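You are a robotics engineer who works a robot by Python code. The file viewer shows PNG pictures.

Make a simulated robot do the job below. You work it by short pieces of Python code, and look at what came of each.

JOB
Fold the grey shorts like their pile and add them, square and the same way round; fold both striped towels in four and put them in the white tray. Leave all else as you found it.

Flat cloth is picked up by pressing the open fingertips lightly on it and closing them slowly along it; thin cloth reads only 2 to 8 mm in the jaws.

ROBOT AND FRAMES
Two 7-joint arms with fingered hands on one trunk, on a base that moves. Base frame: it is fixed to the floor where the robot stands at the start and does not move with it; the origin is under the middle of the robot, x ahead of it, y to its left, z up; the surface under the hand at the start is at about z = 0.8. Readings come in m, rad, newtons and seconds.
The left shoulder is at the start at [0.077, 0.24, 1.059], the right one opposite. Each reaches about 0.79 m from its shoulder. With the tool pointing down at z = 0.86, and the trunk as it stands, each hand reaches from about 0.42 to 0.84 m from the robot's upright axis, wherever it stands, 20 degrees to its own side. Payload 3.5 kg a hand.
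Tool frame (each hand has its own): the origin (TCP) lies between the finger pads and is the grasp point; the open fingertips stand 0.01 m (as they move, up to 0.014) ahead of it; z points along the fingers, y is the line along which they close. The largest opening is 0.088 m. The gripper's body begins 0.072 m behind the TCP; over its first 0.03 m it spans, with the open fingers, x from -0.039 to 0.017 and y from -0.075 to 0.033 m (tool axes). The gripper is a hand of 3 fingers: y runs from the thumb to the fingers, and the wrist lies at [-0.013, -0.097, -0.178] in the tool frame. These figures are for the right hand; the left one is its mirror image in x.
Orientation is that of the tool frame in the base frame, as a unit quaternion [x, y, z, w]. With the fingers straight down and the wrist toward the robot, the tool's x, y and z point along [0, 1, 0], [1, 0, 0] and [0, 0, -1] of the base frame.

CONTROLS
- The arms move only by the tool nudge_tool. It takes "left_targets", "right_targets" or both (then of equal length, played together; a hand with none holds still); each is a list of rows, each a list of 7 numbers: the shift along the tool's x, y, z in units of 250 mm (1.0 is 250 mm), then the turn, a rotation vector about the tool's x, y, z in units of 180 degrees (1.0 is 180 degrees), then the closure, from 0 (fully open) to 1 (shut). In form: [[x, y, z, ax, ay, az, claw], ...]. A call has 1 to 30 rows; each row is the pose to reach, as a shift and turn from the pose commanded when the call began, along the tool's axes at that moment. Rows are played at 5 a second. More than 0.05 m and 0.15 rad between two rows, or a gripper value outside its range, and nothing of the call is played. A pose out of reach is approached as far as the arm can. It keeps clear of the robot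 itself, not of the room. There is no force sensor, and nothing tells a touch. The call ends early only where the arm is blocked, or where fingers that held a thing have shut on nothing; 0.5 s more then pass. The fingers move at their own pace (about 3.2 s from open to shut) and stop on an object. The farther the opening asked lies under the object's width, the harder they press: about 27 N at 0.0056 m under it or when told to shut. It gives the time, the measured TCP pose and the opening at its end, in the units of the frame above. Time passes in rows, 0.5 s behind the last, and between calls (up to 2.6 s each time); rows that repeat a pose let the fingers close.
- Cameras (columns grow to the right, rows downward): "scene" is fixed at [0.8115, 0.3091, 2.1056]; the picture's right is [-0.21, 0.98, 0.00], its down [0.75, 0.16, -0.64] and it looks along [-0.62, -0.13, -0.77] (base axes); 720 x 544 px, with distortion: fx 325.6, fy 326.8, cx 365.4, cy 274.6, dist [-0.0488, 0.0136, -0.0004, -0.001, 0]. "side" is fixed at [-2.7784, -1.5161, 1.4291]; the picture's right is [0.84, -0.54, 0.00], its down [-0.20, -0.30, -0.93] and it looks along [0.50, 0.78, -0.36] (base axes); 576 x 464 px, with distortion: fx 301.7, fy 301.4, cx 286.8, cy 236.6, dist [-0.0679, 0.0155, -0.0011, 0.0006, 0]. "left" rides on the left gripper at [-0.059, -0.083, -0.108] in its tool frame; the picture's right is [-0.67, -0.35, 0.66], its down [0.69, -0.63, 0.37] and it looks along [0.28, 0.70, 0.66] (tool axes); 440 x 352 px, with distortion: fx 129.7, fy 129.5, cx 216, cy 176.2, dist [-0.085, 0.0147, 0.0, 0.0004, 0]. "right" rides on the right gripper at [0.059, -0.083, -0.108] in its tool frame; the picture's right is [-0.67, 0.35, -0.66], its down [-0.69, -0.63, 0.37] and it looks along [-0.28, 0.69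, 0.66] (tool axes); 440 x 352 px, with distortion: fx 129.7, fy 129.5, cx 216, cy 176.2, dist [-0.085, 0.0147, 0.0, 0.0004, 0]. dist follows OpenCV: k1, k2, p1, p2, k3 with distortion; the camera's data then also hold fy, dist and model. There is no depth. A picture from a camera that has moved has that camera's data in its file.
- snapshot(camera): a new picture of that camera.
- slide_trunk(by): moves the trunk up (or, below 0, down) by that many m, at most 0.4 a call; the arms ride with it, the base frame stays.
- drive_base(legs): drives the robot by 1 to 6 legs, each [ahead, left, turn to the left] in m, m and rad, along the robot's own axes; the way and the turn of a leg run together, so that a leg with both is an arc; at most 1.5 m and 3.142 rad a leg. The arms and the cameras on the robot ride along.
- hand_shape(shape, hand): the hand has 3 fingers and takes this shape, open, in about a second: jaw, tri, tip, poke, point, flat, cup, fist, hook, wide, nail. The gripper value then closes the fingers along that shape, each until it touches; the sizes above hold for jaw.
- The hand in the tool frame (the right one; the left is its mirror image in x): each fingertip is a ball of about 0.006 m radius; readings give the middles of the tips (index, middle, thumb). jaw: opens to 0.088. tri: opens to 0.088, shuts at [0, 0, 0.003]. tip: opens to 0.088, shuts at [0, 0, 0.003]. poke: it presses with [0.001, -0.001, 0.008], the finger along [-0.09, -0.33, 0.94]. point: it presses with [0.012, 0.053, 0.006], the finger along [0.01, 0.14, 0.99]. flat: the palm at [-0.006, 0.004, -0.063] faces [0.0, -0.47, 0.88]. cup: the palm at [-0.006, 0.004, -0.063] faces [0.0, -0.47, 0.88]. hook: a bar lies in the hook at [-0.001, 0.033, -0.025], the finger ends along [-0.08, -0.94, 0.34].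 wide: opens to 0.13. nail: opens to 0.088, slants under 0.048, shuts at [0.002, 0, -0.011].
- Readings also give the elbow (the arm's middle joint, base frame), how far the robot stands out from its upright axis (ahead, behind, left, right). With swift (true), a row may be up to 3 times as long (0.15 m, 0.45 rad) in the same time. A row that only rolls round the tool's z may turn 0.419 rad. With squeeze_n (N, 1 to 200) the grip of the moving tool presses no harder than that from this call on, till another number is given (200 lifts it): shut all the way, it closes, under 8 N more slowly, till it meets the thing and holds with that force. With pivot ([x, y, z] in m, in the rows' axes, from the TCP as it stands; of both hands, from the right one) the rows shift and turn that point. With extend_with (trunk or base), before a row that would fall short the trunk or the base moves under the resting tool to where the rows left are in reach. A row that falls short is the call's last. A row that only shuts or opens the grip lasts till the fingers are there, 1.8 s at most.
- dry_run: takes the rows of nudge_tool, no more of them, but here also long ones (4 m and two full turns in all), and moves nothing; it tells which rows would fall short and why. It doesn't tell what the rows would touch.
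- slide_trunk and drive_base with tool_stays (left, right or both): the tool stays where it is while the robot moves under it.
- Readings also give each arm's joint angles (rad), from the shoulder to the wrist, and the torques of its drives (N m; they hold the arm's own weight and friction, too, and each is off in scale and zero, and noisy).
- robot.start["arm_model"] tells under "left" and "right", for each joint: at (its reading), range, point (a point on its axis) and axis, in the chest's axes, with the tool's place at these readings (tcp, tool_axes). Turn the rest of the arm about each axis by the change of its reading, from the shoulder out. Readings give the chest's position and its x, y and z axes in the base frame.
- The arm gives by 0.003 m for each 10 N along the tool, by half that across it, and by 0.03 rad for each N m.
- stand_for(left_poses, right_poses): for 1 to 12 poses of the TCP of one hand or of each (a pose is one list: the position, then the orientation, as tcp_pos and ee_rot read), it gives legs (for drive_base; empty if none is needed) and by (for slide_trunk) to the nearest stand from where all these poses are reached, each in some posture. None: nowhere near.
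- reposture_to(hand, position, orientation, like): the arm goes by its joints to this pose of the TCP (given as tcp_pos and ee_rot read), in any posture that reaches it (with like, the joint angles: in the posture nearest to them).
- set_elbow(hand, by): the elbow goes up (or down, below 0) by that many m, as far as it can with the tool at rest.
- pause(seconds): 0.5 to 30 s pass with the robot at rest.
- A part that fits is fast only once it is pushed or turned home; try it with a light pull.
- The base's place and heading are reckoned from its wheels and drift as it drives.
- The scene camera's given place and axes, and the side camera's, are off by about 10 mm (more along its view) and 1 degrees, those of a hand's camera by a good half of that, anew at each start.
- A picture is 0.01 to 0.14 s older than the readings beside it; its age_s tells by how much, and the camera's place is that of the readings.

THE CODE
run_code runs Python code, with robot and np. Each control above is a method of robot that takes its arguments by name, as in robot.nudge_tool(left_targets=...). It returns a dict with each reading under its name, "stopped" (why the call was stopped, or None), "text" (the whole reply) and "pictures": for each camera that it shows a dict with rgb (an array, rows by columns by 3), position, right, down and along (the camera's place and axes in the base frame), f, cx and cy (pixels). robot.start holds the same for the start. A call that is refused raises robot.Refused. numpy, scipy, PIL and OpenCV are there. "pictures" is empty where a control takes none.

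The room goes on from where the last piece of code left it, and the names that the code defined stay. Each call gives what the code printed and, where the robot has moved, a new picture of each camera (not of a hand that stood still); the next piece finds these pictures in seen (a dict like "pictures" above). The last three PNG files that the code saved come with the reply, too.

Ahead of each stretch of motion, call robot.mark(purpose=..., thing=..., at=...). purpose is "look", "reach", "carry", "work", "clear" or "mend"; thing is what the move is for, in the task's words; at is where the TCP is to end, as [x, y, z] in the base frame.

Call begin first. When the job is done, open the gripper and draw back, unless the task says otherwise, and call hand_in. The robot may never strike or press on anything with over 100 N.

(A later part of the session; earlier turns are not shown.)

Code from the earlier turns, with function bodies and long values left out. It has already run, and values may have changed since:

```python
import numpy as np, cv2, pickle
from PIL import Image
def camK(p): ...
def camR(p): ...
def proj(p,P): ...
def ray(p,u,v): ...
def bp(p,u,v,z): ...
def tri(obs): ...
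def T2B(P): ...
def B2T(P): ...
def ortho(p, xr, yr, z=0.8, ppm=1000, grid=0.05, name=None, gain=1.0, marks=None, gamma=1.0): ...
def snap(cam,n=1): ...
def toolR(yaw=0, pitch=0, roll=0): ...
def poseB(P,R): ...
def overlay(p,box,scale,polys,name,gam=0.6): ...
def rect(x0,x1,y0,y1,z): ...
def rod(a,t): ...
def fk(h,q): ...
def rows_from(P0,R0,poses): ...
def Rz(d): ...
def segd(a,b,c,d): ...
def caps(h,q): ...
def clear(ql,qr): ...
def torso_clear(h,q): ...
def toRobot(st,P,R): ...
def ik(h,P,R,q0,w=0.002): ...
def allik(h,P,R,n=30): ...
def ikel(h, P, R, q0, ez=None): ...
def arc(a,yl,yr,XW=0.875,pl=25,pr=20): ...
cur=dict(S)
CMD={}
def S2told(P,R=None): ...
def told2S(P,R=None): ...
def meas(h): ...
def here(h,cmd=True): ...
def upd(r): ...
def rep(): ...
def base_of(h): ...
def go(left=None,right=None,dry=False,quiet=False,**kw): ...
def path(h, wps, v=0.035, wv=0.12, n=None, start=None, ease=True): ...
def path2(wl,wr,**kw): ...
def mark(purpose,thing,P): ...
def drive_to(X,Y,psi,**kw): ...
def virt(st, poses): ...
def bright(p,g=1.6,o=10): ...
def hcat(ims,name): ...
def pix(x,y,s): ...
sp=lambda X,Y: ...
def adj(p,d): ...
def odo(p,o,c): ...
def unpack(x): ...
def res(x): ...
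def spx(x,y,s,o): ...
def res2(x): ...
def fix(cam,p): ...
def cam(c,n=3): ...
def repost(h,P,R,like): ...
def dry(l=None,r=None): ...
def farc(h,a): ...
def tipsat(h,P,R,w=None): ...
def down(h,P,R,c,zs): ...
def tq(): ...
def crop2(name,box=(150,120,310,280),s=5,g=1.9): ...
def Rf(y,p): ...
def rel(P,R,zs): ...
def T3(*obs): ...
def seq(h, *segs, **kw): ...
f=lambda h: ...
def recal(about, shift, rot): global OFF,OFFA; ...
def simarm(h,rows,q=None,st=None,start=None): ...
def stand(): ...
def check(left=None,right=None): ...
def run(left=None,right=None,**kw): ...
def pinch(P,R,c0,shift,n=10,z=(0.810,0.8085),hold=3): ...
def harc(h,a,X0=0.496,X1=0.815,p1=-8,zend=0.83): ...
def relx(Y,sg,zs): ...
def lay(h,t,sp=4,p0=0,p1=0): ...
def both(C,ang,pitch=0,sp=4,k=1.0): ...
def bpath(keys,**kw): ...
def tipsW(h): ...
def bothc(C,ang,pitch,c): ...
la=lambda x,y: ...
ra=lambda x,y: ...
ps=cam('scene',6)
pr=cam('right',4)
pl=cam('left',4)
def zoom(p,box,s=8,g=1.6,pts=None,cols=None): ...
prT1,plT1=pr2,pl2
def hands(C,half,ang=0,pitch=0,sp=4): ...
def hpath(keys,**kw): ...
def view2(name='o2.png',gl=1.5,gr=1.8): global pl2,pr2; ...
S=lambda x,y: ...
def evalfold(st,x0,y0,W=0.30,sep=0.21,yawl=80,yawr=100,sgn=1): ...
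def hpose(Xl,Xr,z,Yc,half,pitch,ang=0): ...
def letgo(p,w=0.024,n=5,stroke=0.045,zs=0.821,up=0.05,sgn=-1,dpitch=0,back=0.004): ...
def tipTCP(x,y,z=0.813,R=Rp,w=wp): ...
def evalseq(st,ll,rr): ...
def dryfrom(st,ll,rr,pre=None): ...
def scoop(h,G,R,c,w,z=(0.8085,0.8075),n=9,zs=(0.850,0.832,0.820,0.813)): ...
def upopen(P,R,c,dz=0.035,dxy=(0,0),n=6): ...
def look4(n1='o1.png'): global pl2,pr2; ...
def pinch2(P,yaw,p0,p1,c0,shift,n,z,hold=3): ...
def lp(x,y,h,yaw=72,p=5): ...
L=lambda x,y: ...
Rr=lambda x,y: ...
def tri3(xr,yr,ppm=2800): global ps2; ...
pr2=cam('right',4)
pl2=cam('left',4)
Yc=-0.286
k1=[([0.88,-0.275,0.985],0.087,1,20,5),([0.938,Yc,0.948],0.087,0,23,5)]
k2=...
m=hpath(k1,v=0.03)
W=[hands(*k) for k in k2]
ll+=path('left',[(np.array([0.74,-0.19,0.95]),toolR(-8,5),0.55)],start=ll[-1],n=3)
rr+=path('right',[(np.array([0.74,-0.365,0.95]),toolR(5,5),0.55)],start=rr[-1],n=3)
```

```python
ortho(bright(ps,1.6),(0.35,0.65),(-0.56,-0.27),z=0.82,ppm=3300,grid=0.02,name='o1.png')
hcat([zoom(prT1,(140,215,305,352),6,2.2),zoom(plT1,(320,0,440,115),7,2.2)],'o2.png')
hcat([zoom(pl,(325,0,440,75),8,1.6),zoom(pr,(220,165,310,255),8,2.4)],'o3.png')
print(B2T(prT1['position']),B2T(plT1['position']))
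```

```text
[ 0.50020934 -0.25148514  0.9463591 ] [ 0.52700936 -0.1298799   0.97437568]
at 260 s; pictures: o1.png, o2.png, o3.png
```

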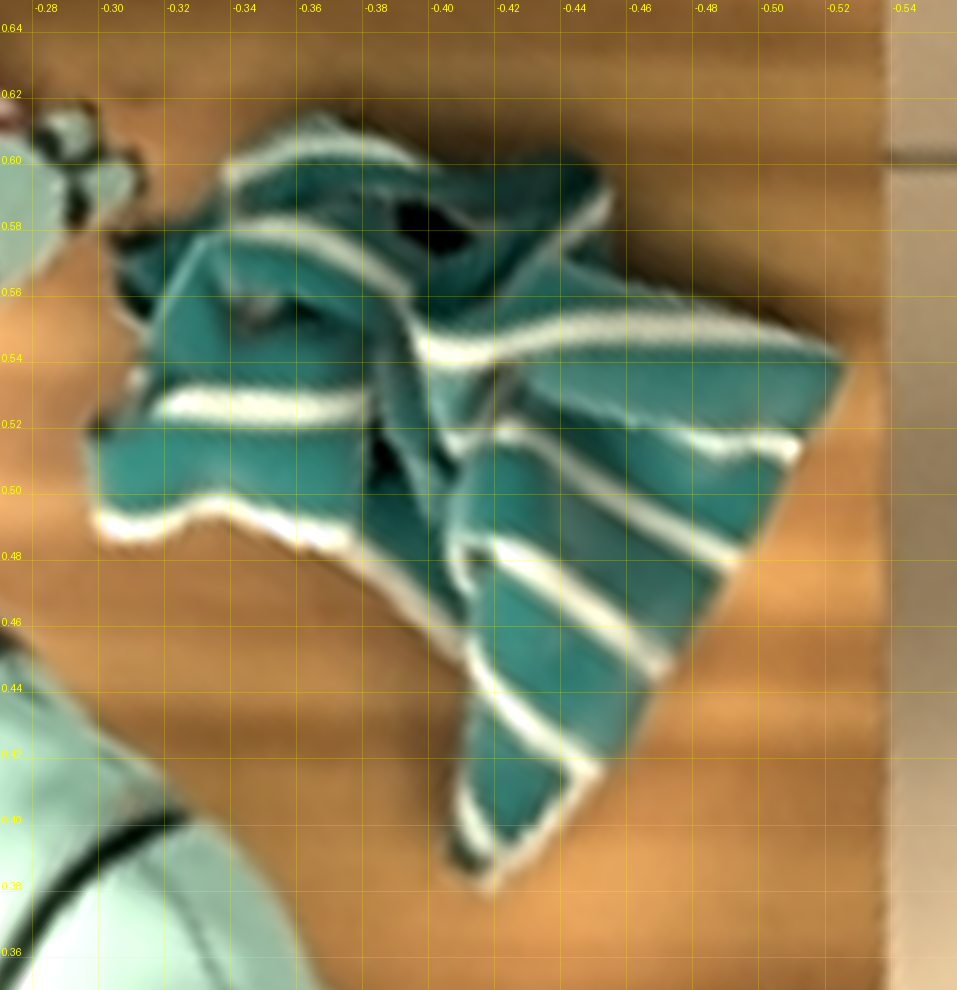

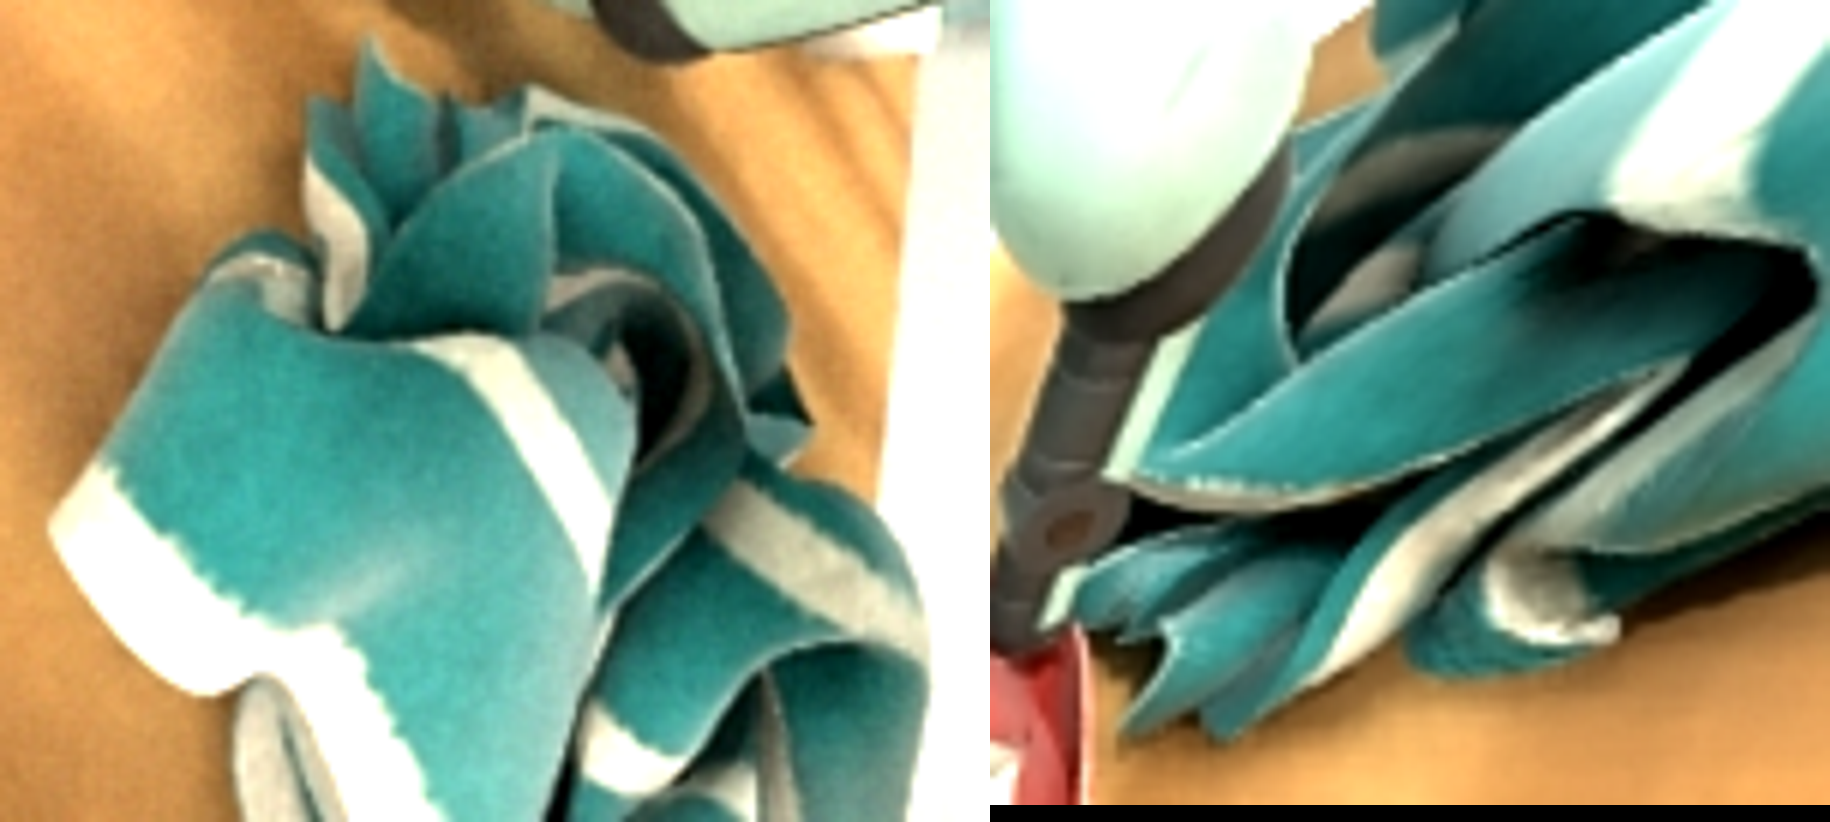

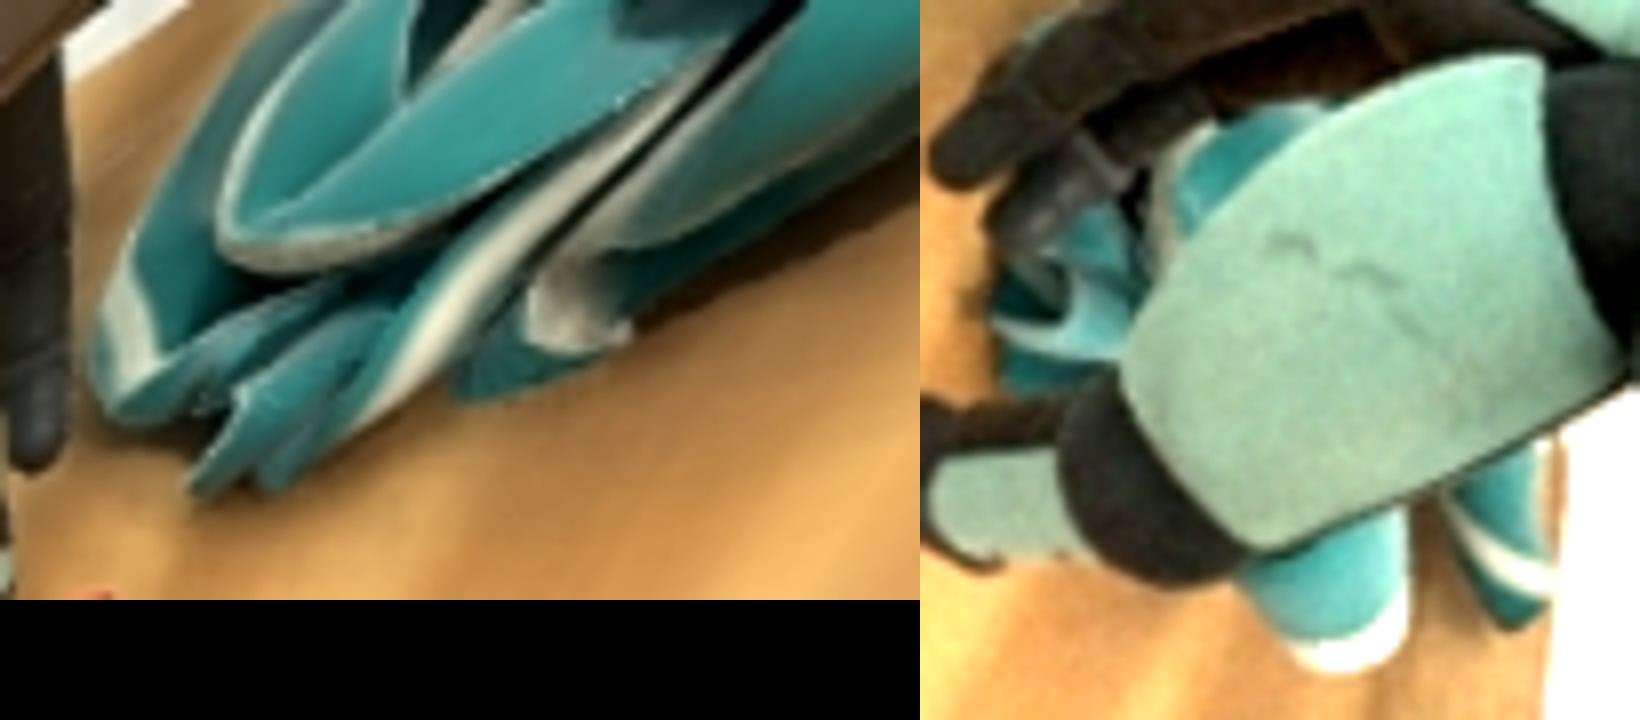

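```python
ST4=np.array([0.03,-0.03,-42])
vl,vr=virt(ST4,[(np.array([0.58,-0.30,0.94]),toolR(-50,5),0.5),(np.array([0.39,-0.42,0.93]),toolR(-38,5),0.5)])
print(vl[0],vr[0])
m=path2([vl],[vr],v=0.04)
mark('reach','teal striped towel (corner)',[0.39,-0.42,0.93])
if run(**m):
    r=drive_to(*ST4);CMD.clear();print(r['text'][:300])
    view2(gl=1.7,gr=2.0);ps2=cam('scene',3)
    hcat([ortho(bright(p,g),(0.33,0.65),(-0.56,-0.27),z=0.82,ppm=2100,grid=0.02) for p,g in((pl2,1.8),(pr2,2.2),(ps2,1.5))],'o1.png')
```

```text
[ 0.72546611 -0.01413296  0.94      ] [ 0.65165597 -0.22638767  0.93      ]
every row is in reach | left n6 elbow z>=1.10 Y 0.13..0.27 j4<=1.96 err 0.000 | right n6 elbow z>=1.19 Y -0.57..-0.49 j4<=2.07 err 0.000
t 262.6 stopped None stand [ 0.127 -0.144 -3.45 ] chest z 1.0663
left [ 0.7251 -0.0148  0.9393] w 0.043 cmd-meas [0.4 0.7 0.7] rot 0.004 yaw -11 z [ 0.08 -0.02 -1.  ] q [ 1.58  1.2  -1.13  1.96  1.45 -1.44  1.51] elbow [0.48 0.27 1.1 ]
right [ 0.6521 -0.2269  0.9295] w 0.043 cmd-meas [-0.5  0.5  0.5] rot 0.006 yaw 1 z [ 0.08 -0.01 -1.  ] q [ 2.23  0.9  -1.83  2.07  1.46 -1.32  2.13] elbow [ 0.46 -0.49  1.22]
t 265.2 stopped None stand [ 2.8000e-02 -2.8000e-02 -4.2234e+01] chest z 1.0664
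left [ 0.5754 -0.3017  0.9399] w 0.043 cmd-meas [0.6 5.7 0.1] rot 0.006 yaw -50 z [ 0.06 -0.07 -1.  ] q [ 1.58  1.2  -1.13  1.96  1.45 -1.44  1.51] elbow [0.56 0.08 1.1 ]
right [ 0.3851 -0.4212  0.9303] w 0.043 cmd-meas [ 1.5  4.3 -0.3] rot 0.012 yaw -38 z [ 0.07 -0.06 -1.  ] q [ 2.23  0.91 -1.83  2.07  1.46 -1.33  2.14] elbow [ 0.07 -0.51  1.22]
clock: 265.2
left_tcp_pos: [0.6214, 0.1761, 0.9399]
left_ee_rot: [0.741, 0.67, 0.029, 0.033]
left_width: 0.043
left_shape: jaw
left_fingertips: [[-0.0053, 0.028, 0.0034], [0.0086, 0.0281, 0.0039], [-0.0006, -0.0283, 0.0021]]
left_joint angles: [1.585, 1.196, -1.131, 1.96, 1.45, -1.445, 1.508]
left_j
at 265 s; pictures: scene, right, left, side, o2.png, o1.png
```

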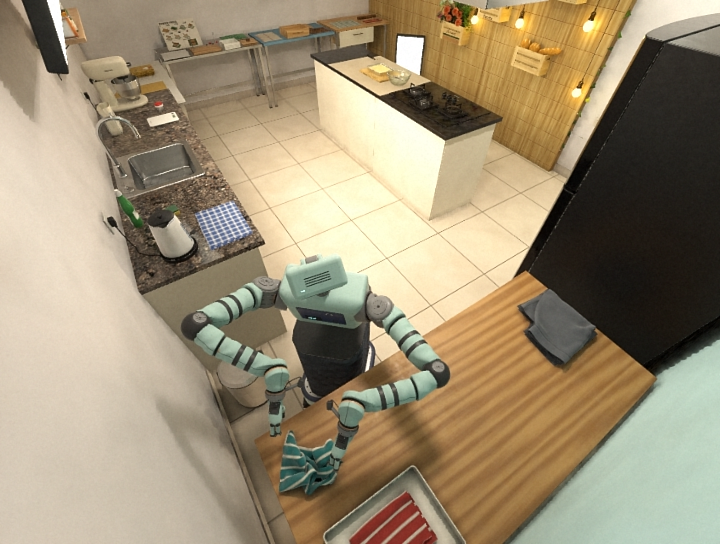

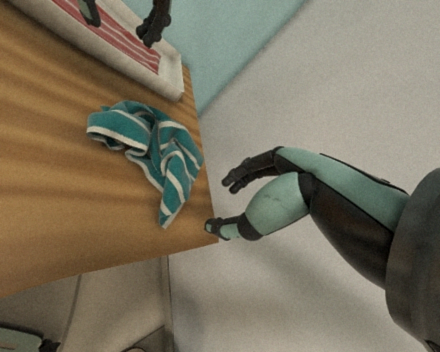

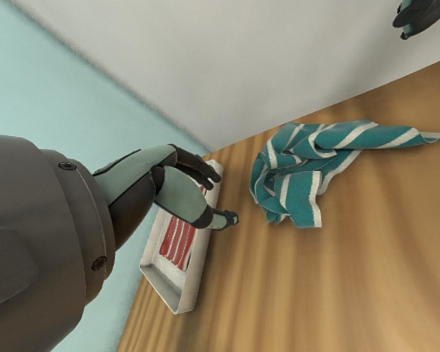

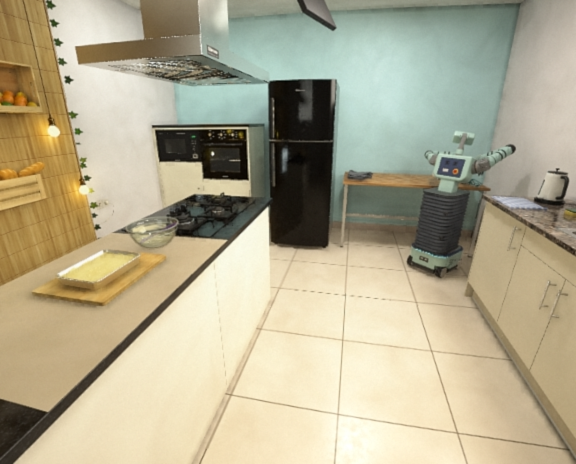

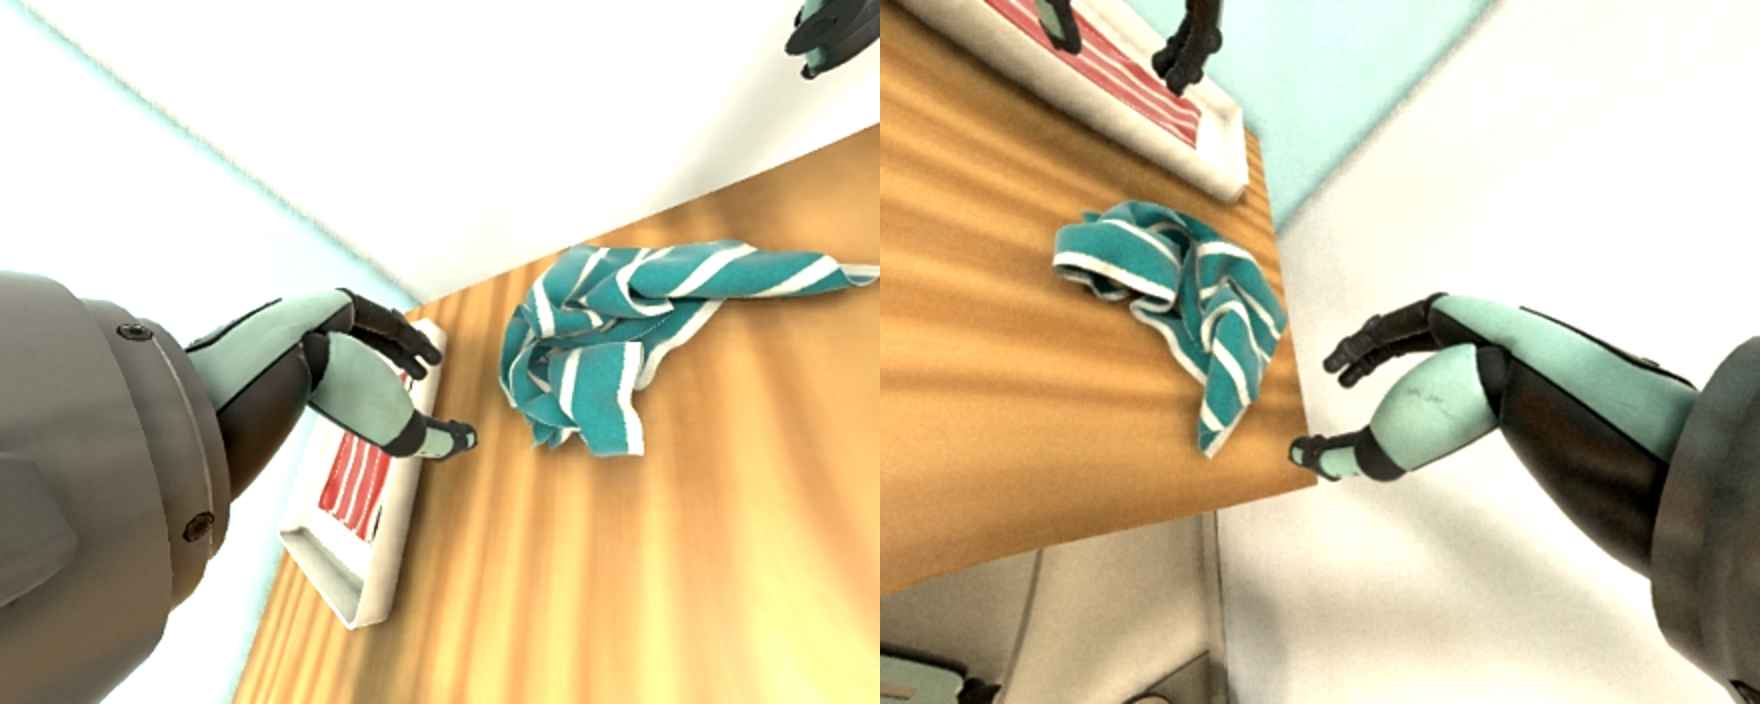

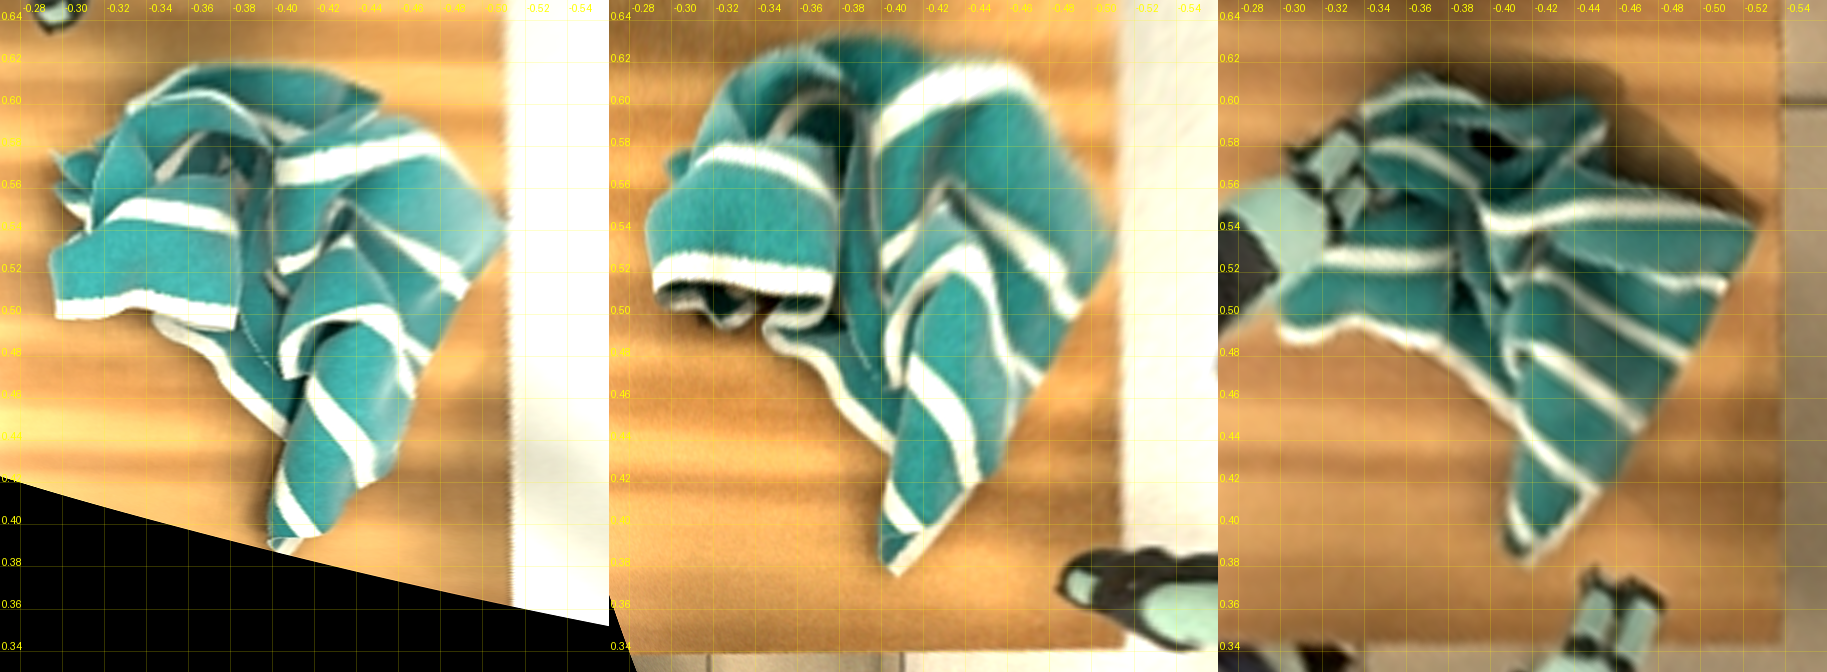

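```python
pr2=cam('right',8);pl2=cam('left',8)
zoom(pr2,(75,90,215,240),8,2.3).save('o1.png');zoom(pl2,(240,105,440,240),8,1.9).save('o2.png')
```

```text
at 265 s; pictures: o1.png, o2.png
```

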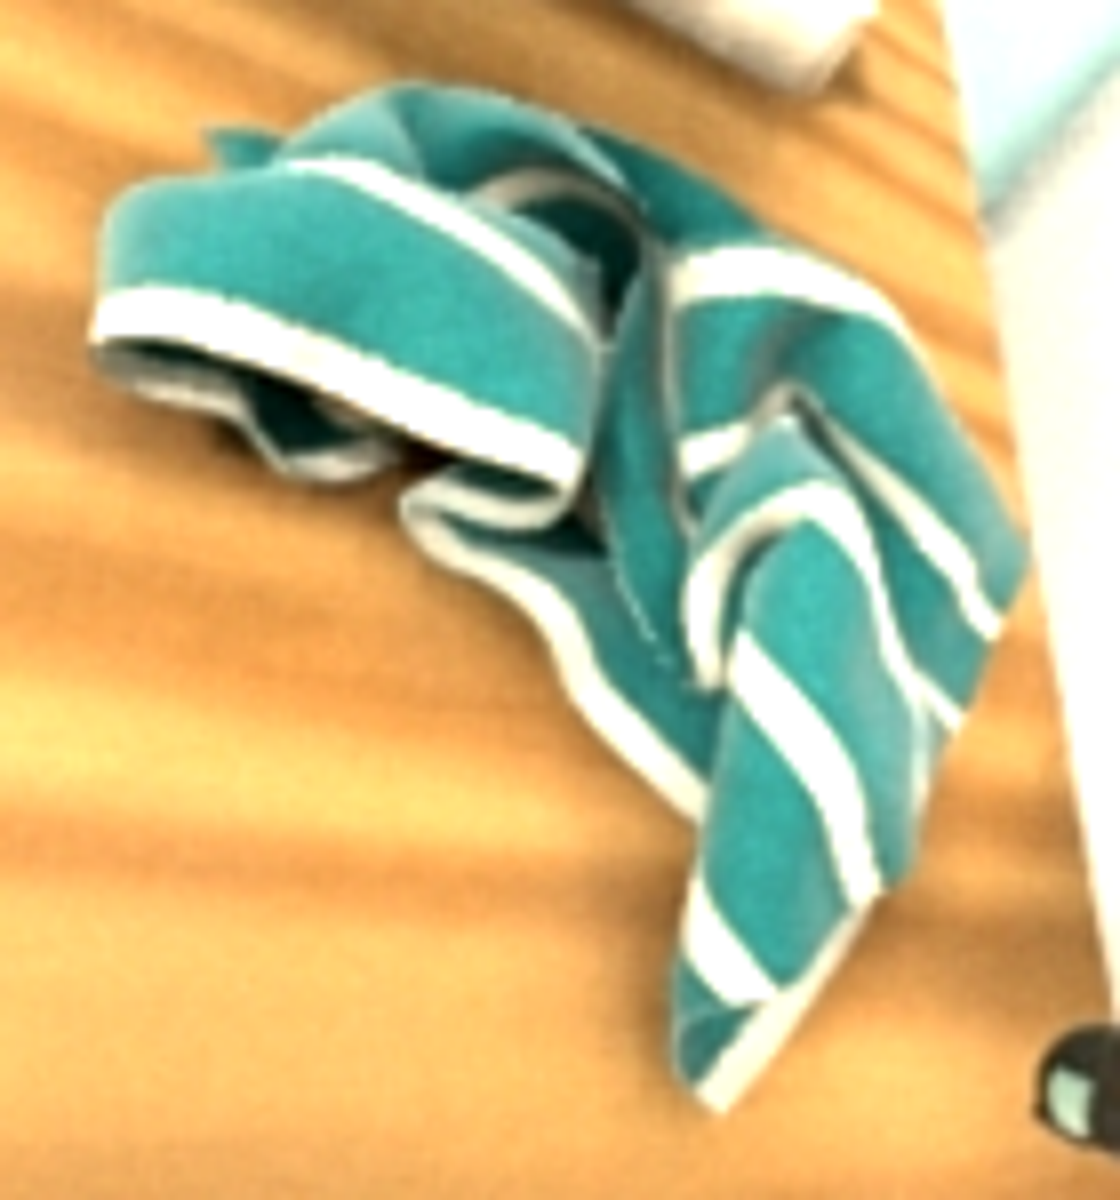

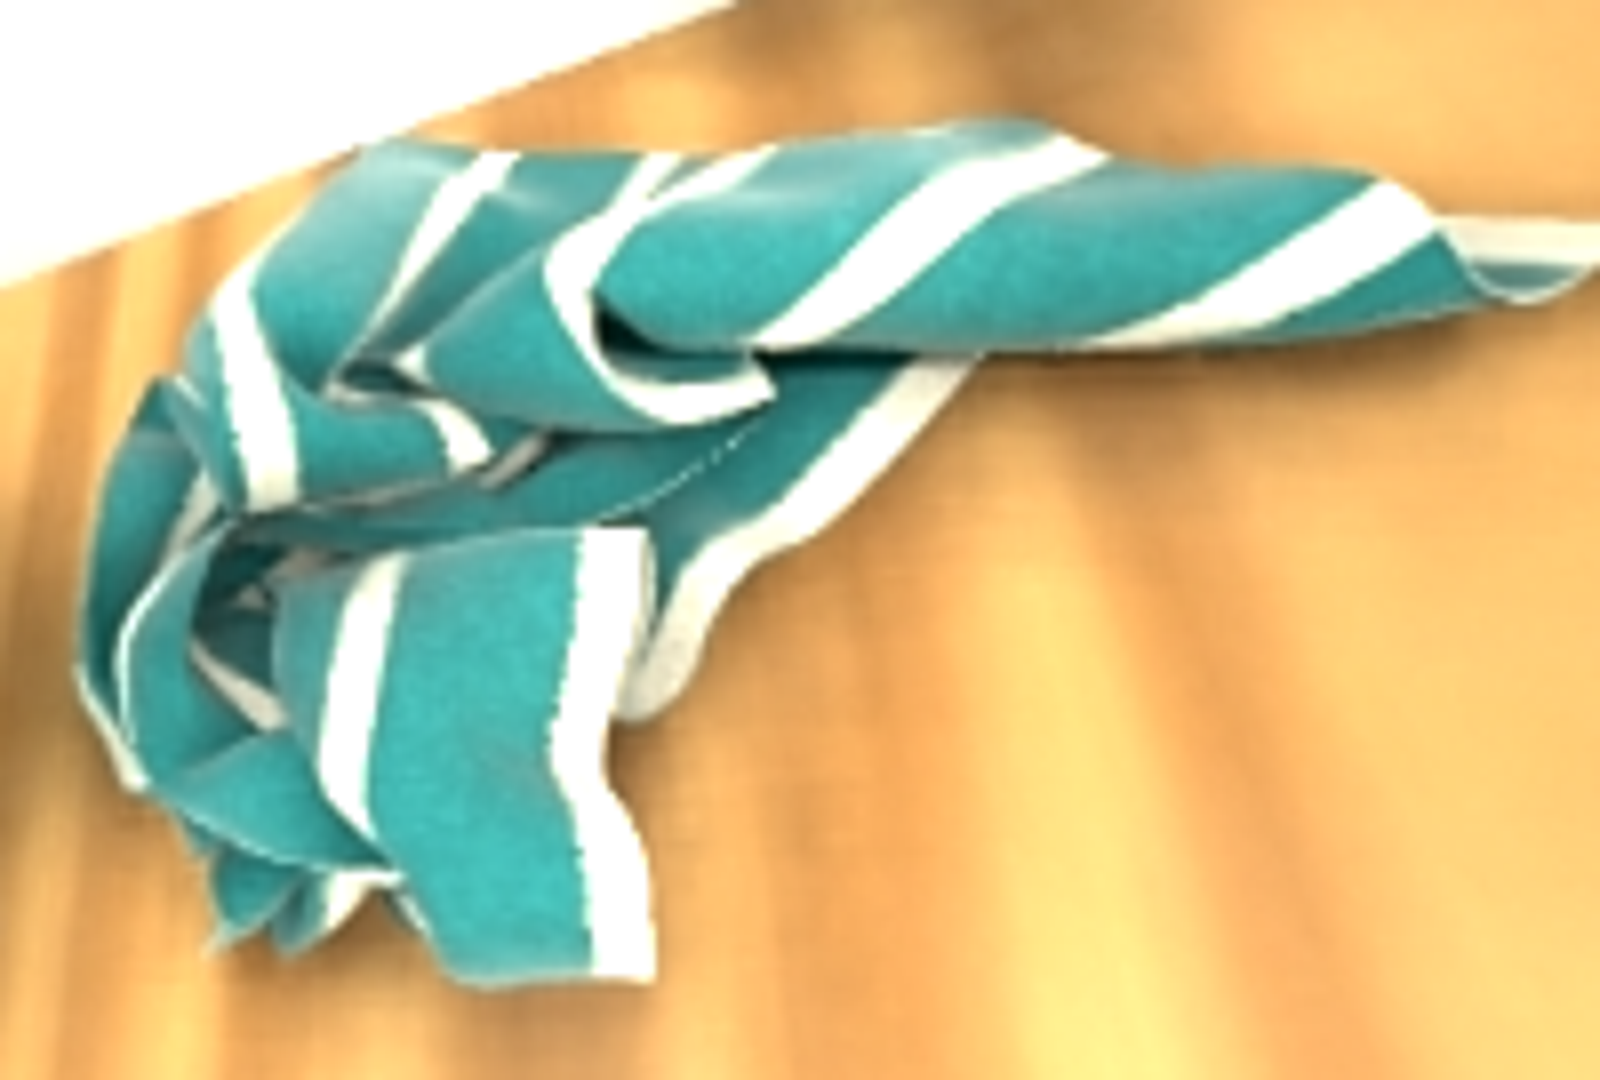

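```python
ps2=cam('scene',10)
def zg(p,box,s,g,gam=0.7):
    im=np.clip(255*(p['rgb']/255.*g)**gam,0,255).astype(np.uint8)
    return Image.fromarray(im).crop(box).resize(((box[2]-box[0])*s,(box[3]-box[1])*s),Image.LANCZOS)
zg(ps2,(270,425,350,505),12,1.5).save('o1.png')
L=lambda x,y:(pl2,spx(x,y,8,np.array([240,105])));Rr=lambda x,y:(pr2,spx(x,y,8,np.array([75,90])))
print('s1 end',T3(L(1410,200),Rr(752,997)));print('s2 end',T3(L(1085,143),Rr(862,897)));print('cone mouth left',T3(L(1530,300),Rr(675,1060)))
print('s5 end',T3(L(497,152),Rr(995,630)));print('far tip',T3(L(385,143),Rr(1025,550)))
print('C1',B2T(bp(pr2,*spx(720,1113,8,np.array([75,90])),0.803)))
print('wb',T3(L(650,977),Rr(92,340)),T3(L(648,530),Rr(580,480)))
```

```text
s1 end (array([ 0.3966, -0.4131,  0.8259]), [array([0.8, 0.8]), array([ 0.8, -0.3])])
s2 end (array([ 0.4195, -0.4423,  0.822 ]), [array([0.6, 0.9]), array([ 0.8, -0.3])])
cone mouth left (array([ 0.3877, -0.4038,  0.8091]), [array([0.4, 0.4]), array([ 0.4, -0.1])])
s5 end (array([ 0.5146, -0.5084,  0.8028]), [array([0.2, 0.4]), array([ 0.4, -0.1])])
far tip (array([ 0.5399, -0.515 ,  0.8145]), [array([0.1, 0.2]), array([ 0.2, -0.1])])
C1 [ 0.37739977 -0.41486985  0.803     ]
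wb (array([ 0.4967, -0.2943,  0.8387]), [array([0.1, 0.3]), array([ 0.3, -0. ])]) (array([ 0.4907, -0.3684,  0.8458]), [array([-0.3, -0.5]), array([-0.5,  0.1])])
at 265 s; pictures: o1.png
```

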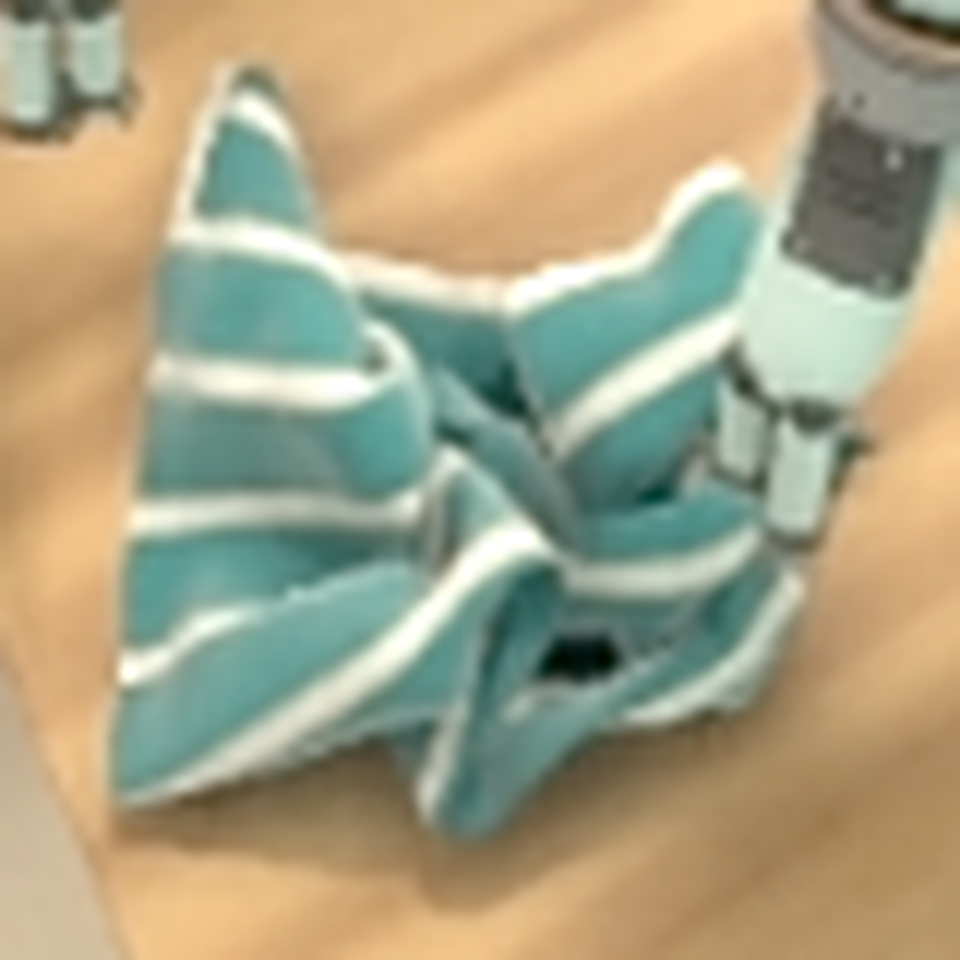

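```python
recal([0.378,-0.415],[0.001,-0.008],0)
RC=toolR(-110,1);cC=1-0.028/0.088
Wc=np.array([0.396,-0.410,0]);GC=Wc+RC[:,1]*(-0.001);GC[2]=0.8095;print(GC)
ll=path('left',[(np.array([0.49,-0.34,0.915]),toolR(-80,3),0.6),(np.array([0.405,-0.405,0.885]),RC,cC),(np.r_[GC[:2],0.853],RC,cC)],v=0.026,wv=0.11)
rr=path('right',[(np.array([0.39,-0.47,1.02]),toolR(-40,8),0.5),(np.array([0.41,-0.50,1.04]),toolR(-42,10),0.5)],v=0.03)
mark('reach','teal striped towel (corner)',GC)
if run(ll,rr):
    pr2=cam('right',5);pl2=cam('left',5)
    tp=tipsat('left',GC,RC,0.028);tp2=tp.copy();tp2[:,2]=0.803;print(tp)
    hcat([zoom(pl2,(190,150,300,260),8,1.9,np.r_[tp2,tp+[0,0,0.006]],[(255,0,0),(255,0,0),(255,255,0)]+[(255,0,255)]*3),Image.fromarray(bright(pr2,1.8)['rgb']).resize((880,704),Image.BICUBIC)],'o1.png')
```

```text
[ 0.39634197 -0.40906045  0.8095    ]
every row is in reach | left n13 elbow z>=1.02 Y -0.05..0.07 j4<=2.01 err 0.000 | right n6 elbow z>=1.22 Y -0.52..-0.52 j4<=2.06 err 0.000
t 268.9 stopped None stand [ 2.9000e-02 -3.7000e-02 -4.2223e+01] chest z 1.0663
left [ 0.3969 -0.4091  0.852 ] w 0.0291 cmd-meas [-0.6  0.1  1. ] rot 0.001 yaw -110 z [-0.01 -0.02 -1.  ] q [ 1.49  0.73 -1.13  1.74  1.63 -1.13  0.44] elbow [ 0.54 -0.05  1.02]
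right [ 0.4103 -0.5008  1.0394] w 0.0432 cmd-meas [-0.3  0.8  0.6] rot 0.007 yaw -42 z [ 0.13 -0.11 -0.99] q [ 2.33  1.02 -1.75  1.85  1.65 -1.34  1.82] elbow [ 0.04 -0.52  1.24]
[[ 0.3846857  -0.42617438  0.80574967]
 [ 0.39747209 -0.43080781  0.80684951]
 [ 0.40373679 -0.39049763  0.80775117]]
at 269 s; pictures: scene, right, left, side, o1.png
```

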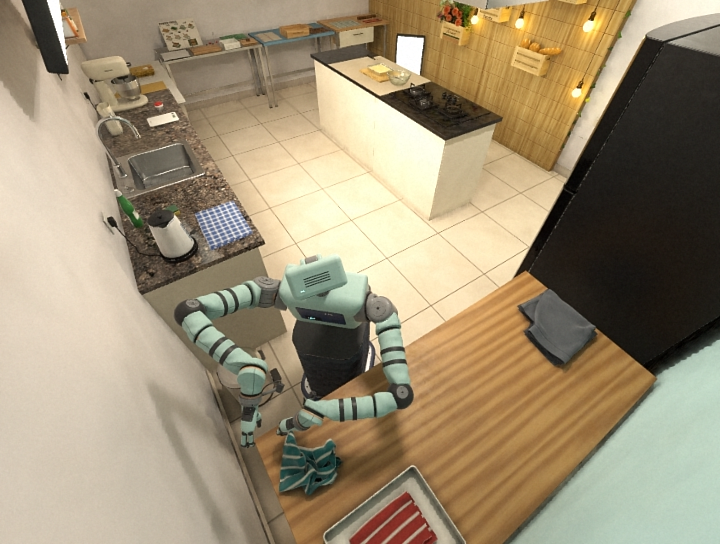

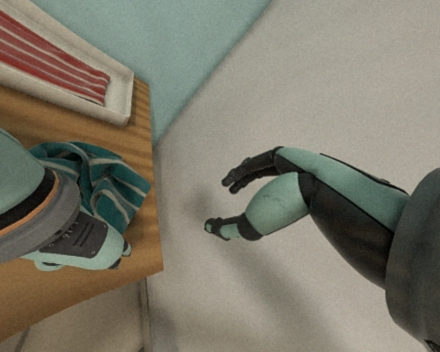

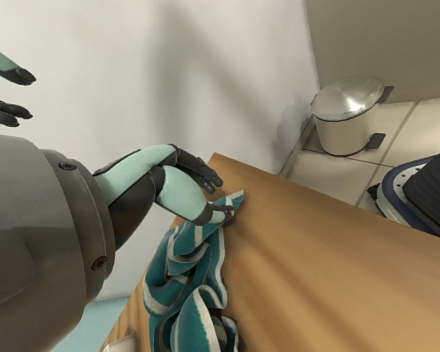

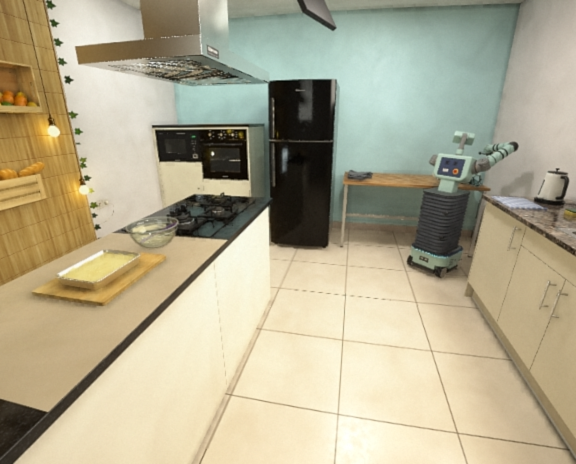

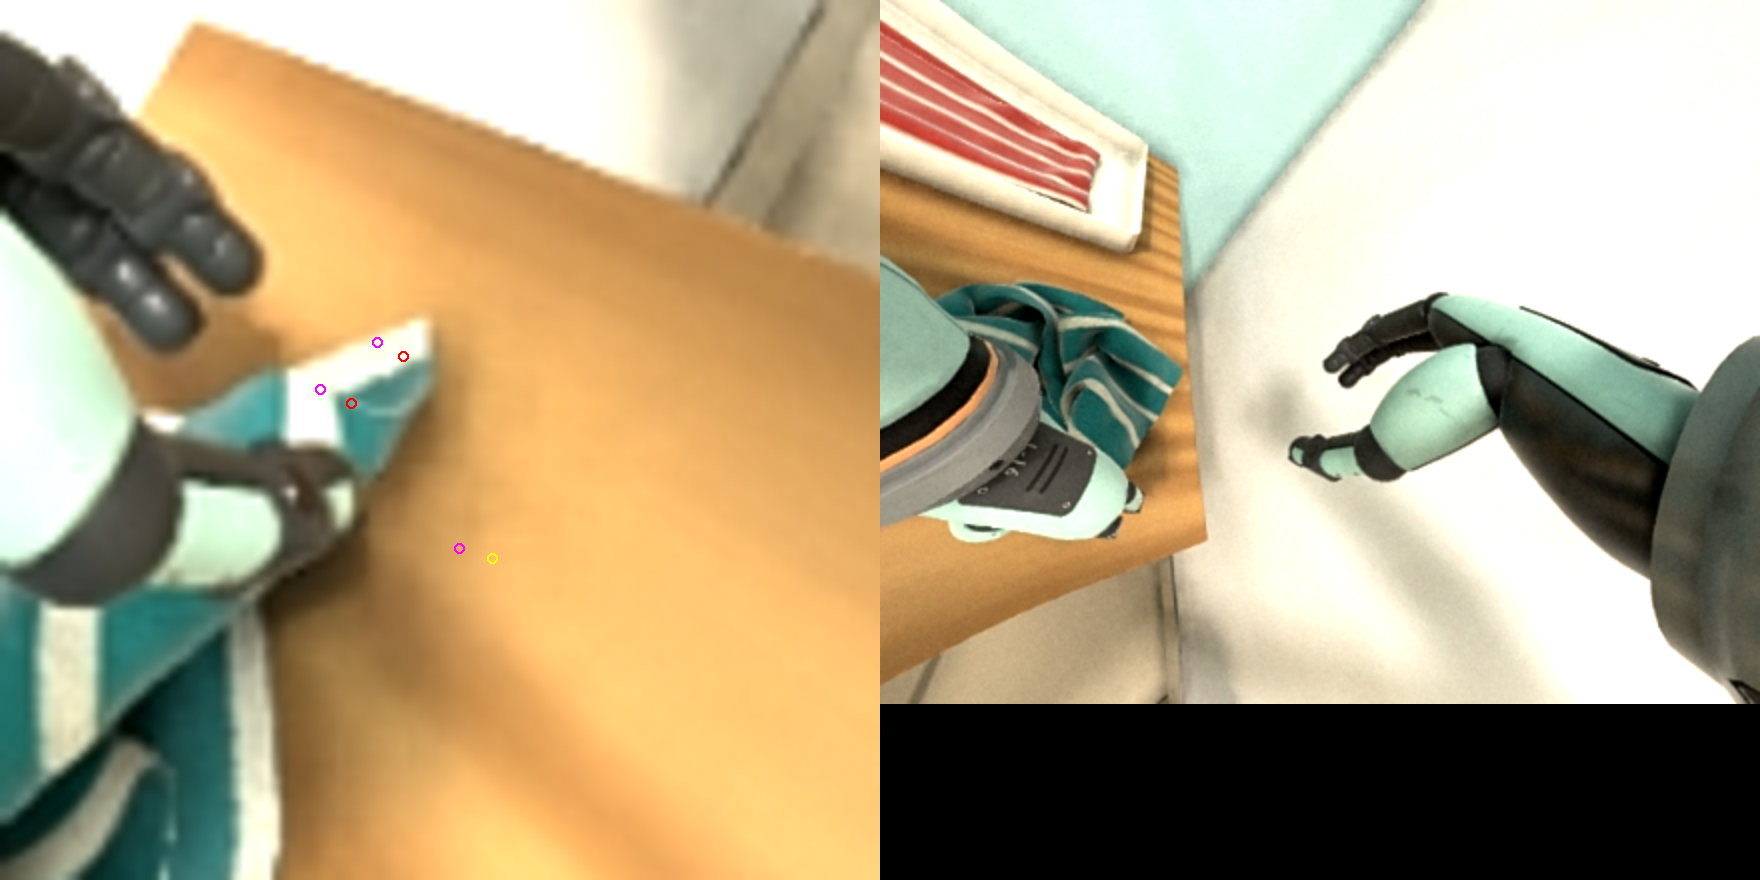

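```python
GC[2]=0.8105
ll=down('left',GC,RC,cC,[0.840,0.828,0.818,0.8125,0.8105])+pinch(GC,RC,cC,0.002,n=8,z=(0.8105,0.810),hold=3)
if run(left=ll):
    print(cur['left_fingertips']);pl2=cam('left',4)
    zoom(pl2,(170,150,290,270),8,1.9).save('o1.png')
```

```text
every row is in reach | left n16 elbow z>=0.99 Y -0.05..-0.05 j4<=1.74 err 0.000
t 272.6 stopped None stand [ 2.8000e-02 -3.7000e-02 -4.2223e+01] chest z 1.0663
left [ 0.3958 -0.4118  0.8117] w 0.003 cmd-meas [-0.2  0.9 -1.7] rot 0.004 yaw -110 z [-0.01 -0.02 -1.  ] q [ 1.41  0.69 -1.15  1.7   1.54 -1.07  0.39] elbow [ 0.53 -0.05  0.99]
right [ 0.4102 -0.5007  1.0394] w 0.0432 cmd-meas [-0.2  0.7  0.6] rot 0.007 yaw -42 z [ 0.13 -0.11 -0.99] q [ 2.33  1.02 -1.75  1.84  1.65 -1.33  1.82] elbow [ 0.04 -0.52  1.24]
[[-0.0053, 0.0033, 0.0021], [0.008, 0.0053, 0.0022], [0.0015, -0.002, 0.0001]]
at 273 s; pictures: scene, left, side, o1.png
```

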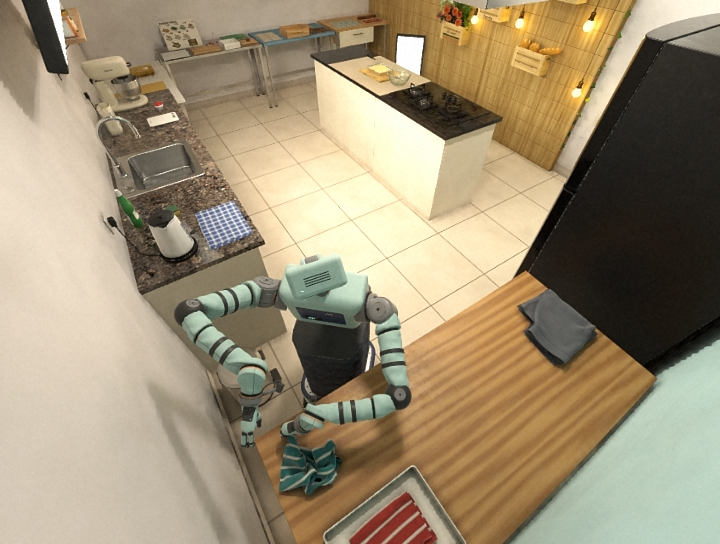

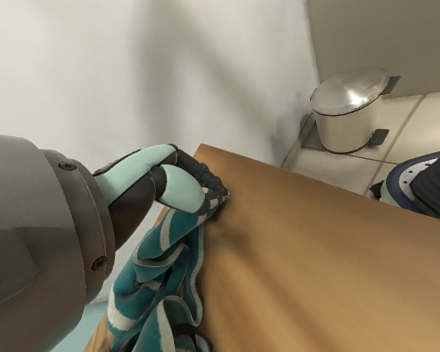

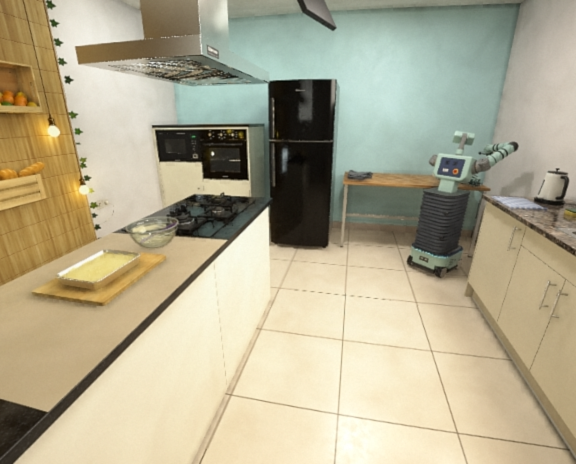

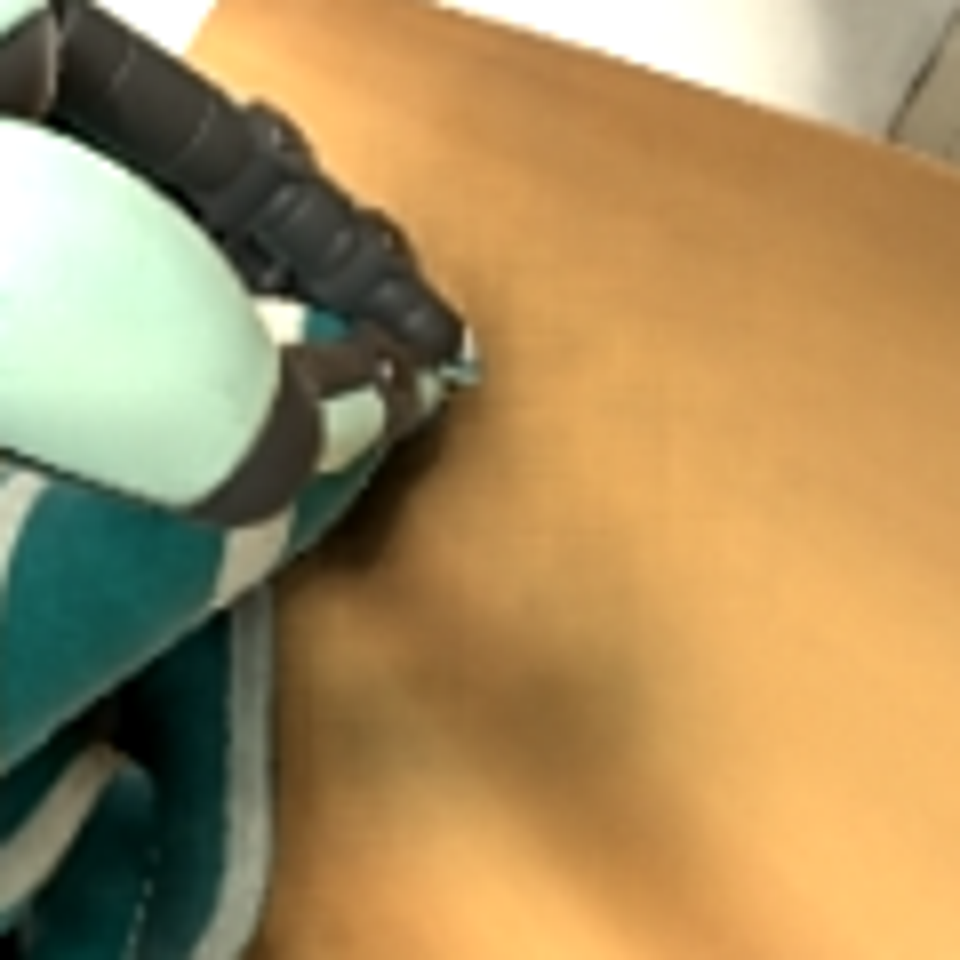

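```python
ll=path('left',[(np.array([0.41,-0.40,0.87]),toolR(-106,2),1),(np.array([0.46,-0.31,0.98]),toolR(-88,5),1),(np.array([0.56,-0.08,1.0]),toolR(-55,8),1)],v=0.026)
mark('carry','teal striped towel',ll[-1][0])
if run(left=ll):
    print(cur['left_fingertips']);view2(gl=1.7,gr=2.0);ps2=cam('scene',6)
    zg(ps2,(290,370,430,500),7,1.3,0.85).save('o1.png')
```

```text
every row is in reach | left n21 elbow z>=1.00 Y -0.05..0.30 j4<=2.44 err 0.000
t 277.6 stopped None stand [ 2.9000e-02 -3.5000e-02 -4.2217e+01] chest z 1.0668
left [ 0.5608 -0.0799  0.9995] w 0.0 cmd-meas [-0.8 -0.1  0.5] rot 0.004 yaw -55 z [ 0.08 -0.11 -0.99] q [ 1.43  2.22 -1.04  2.44  1.82 -0.84  0.83] elbow [0.41 0.3  1.19]
right [ 0.411  -0.4998  1.0396] w 0.0432 cmd-meas [-1.  -0.2  0.4] rot 0.006 yaw -42 z [ 0.13 -0.11 -0.99] q [ 2.33  1.02 -1.75  1.84  1.64 -1.33  1.81] elbow [ 0.04 -0.52  1.24]
[[-0.0045, 0.0029, 0.0029], [0.0115, 0.0031, 0.0017], [0.0008, 0.0016, -0.0013]]
at 278 s; pictures: scene, left, side, o2.png, o1.png
```

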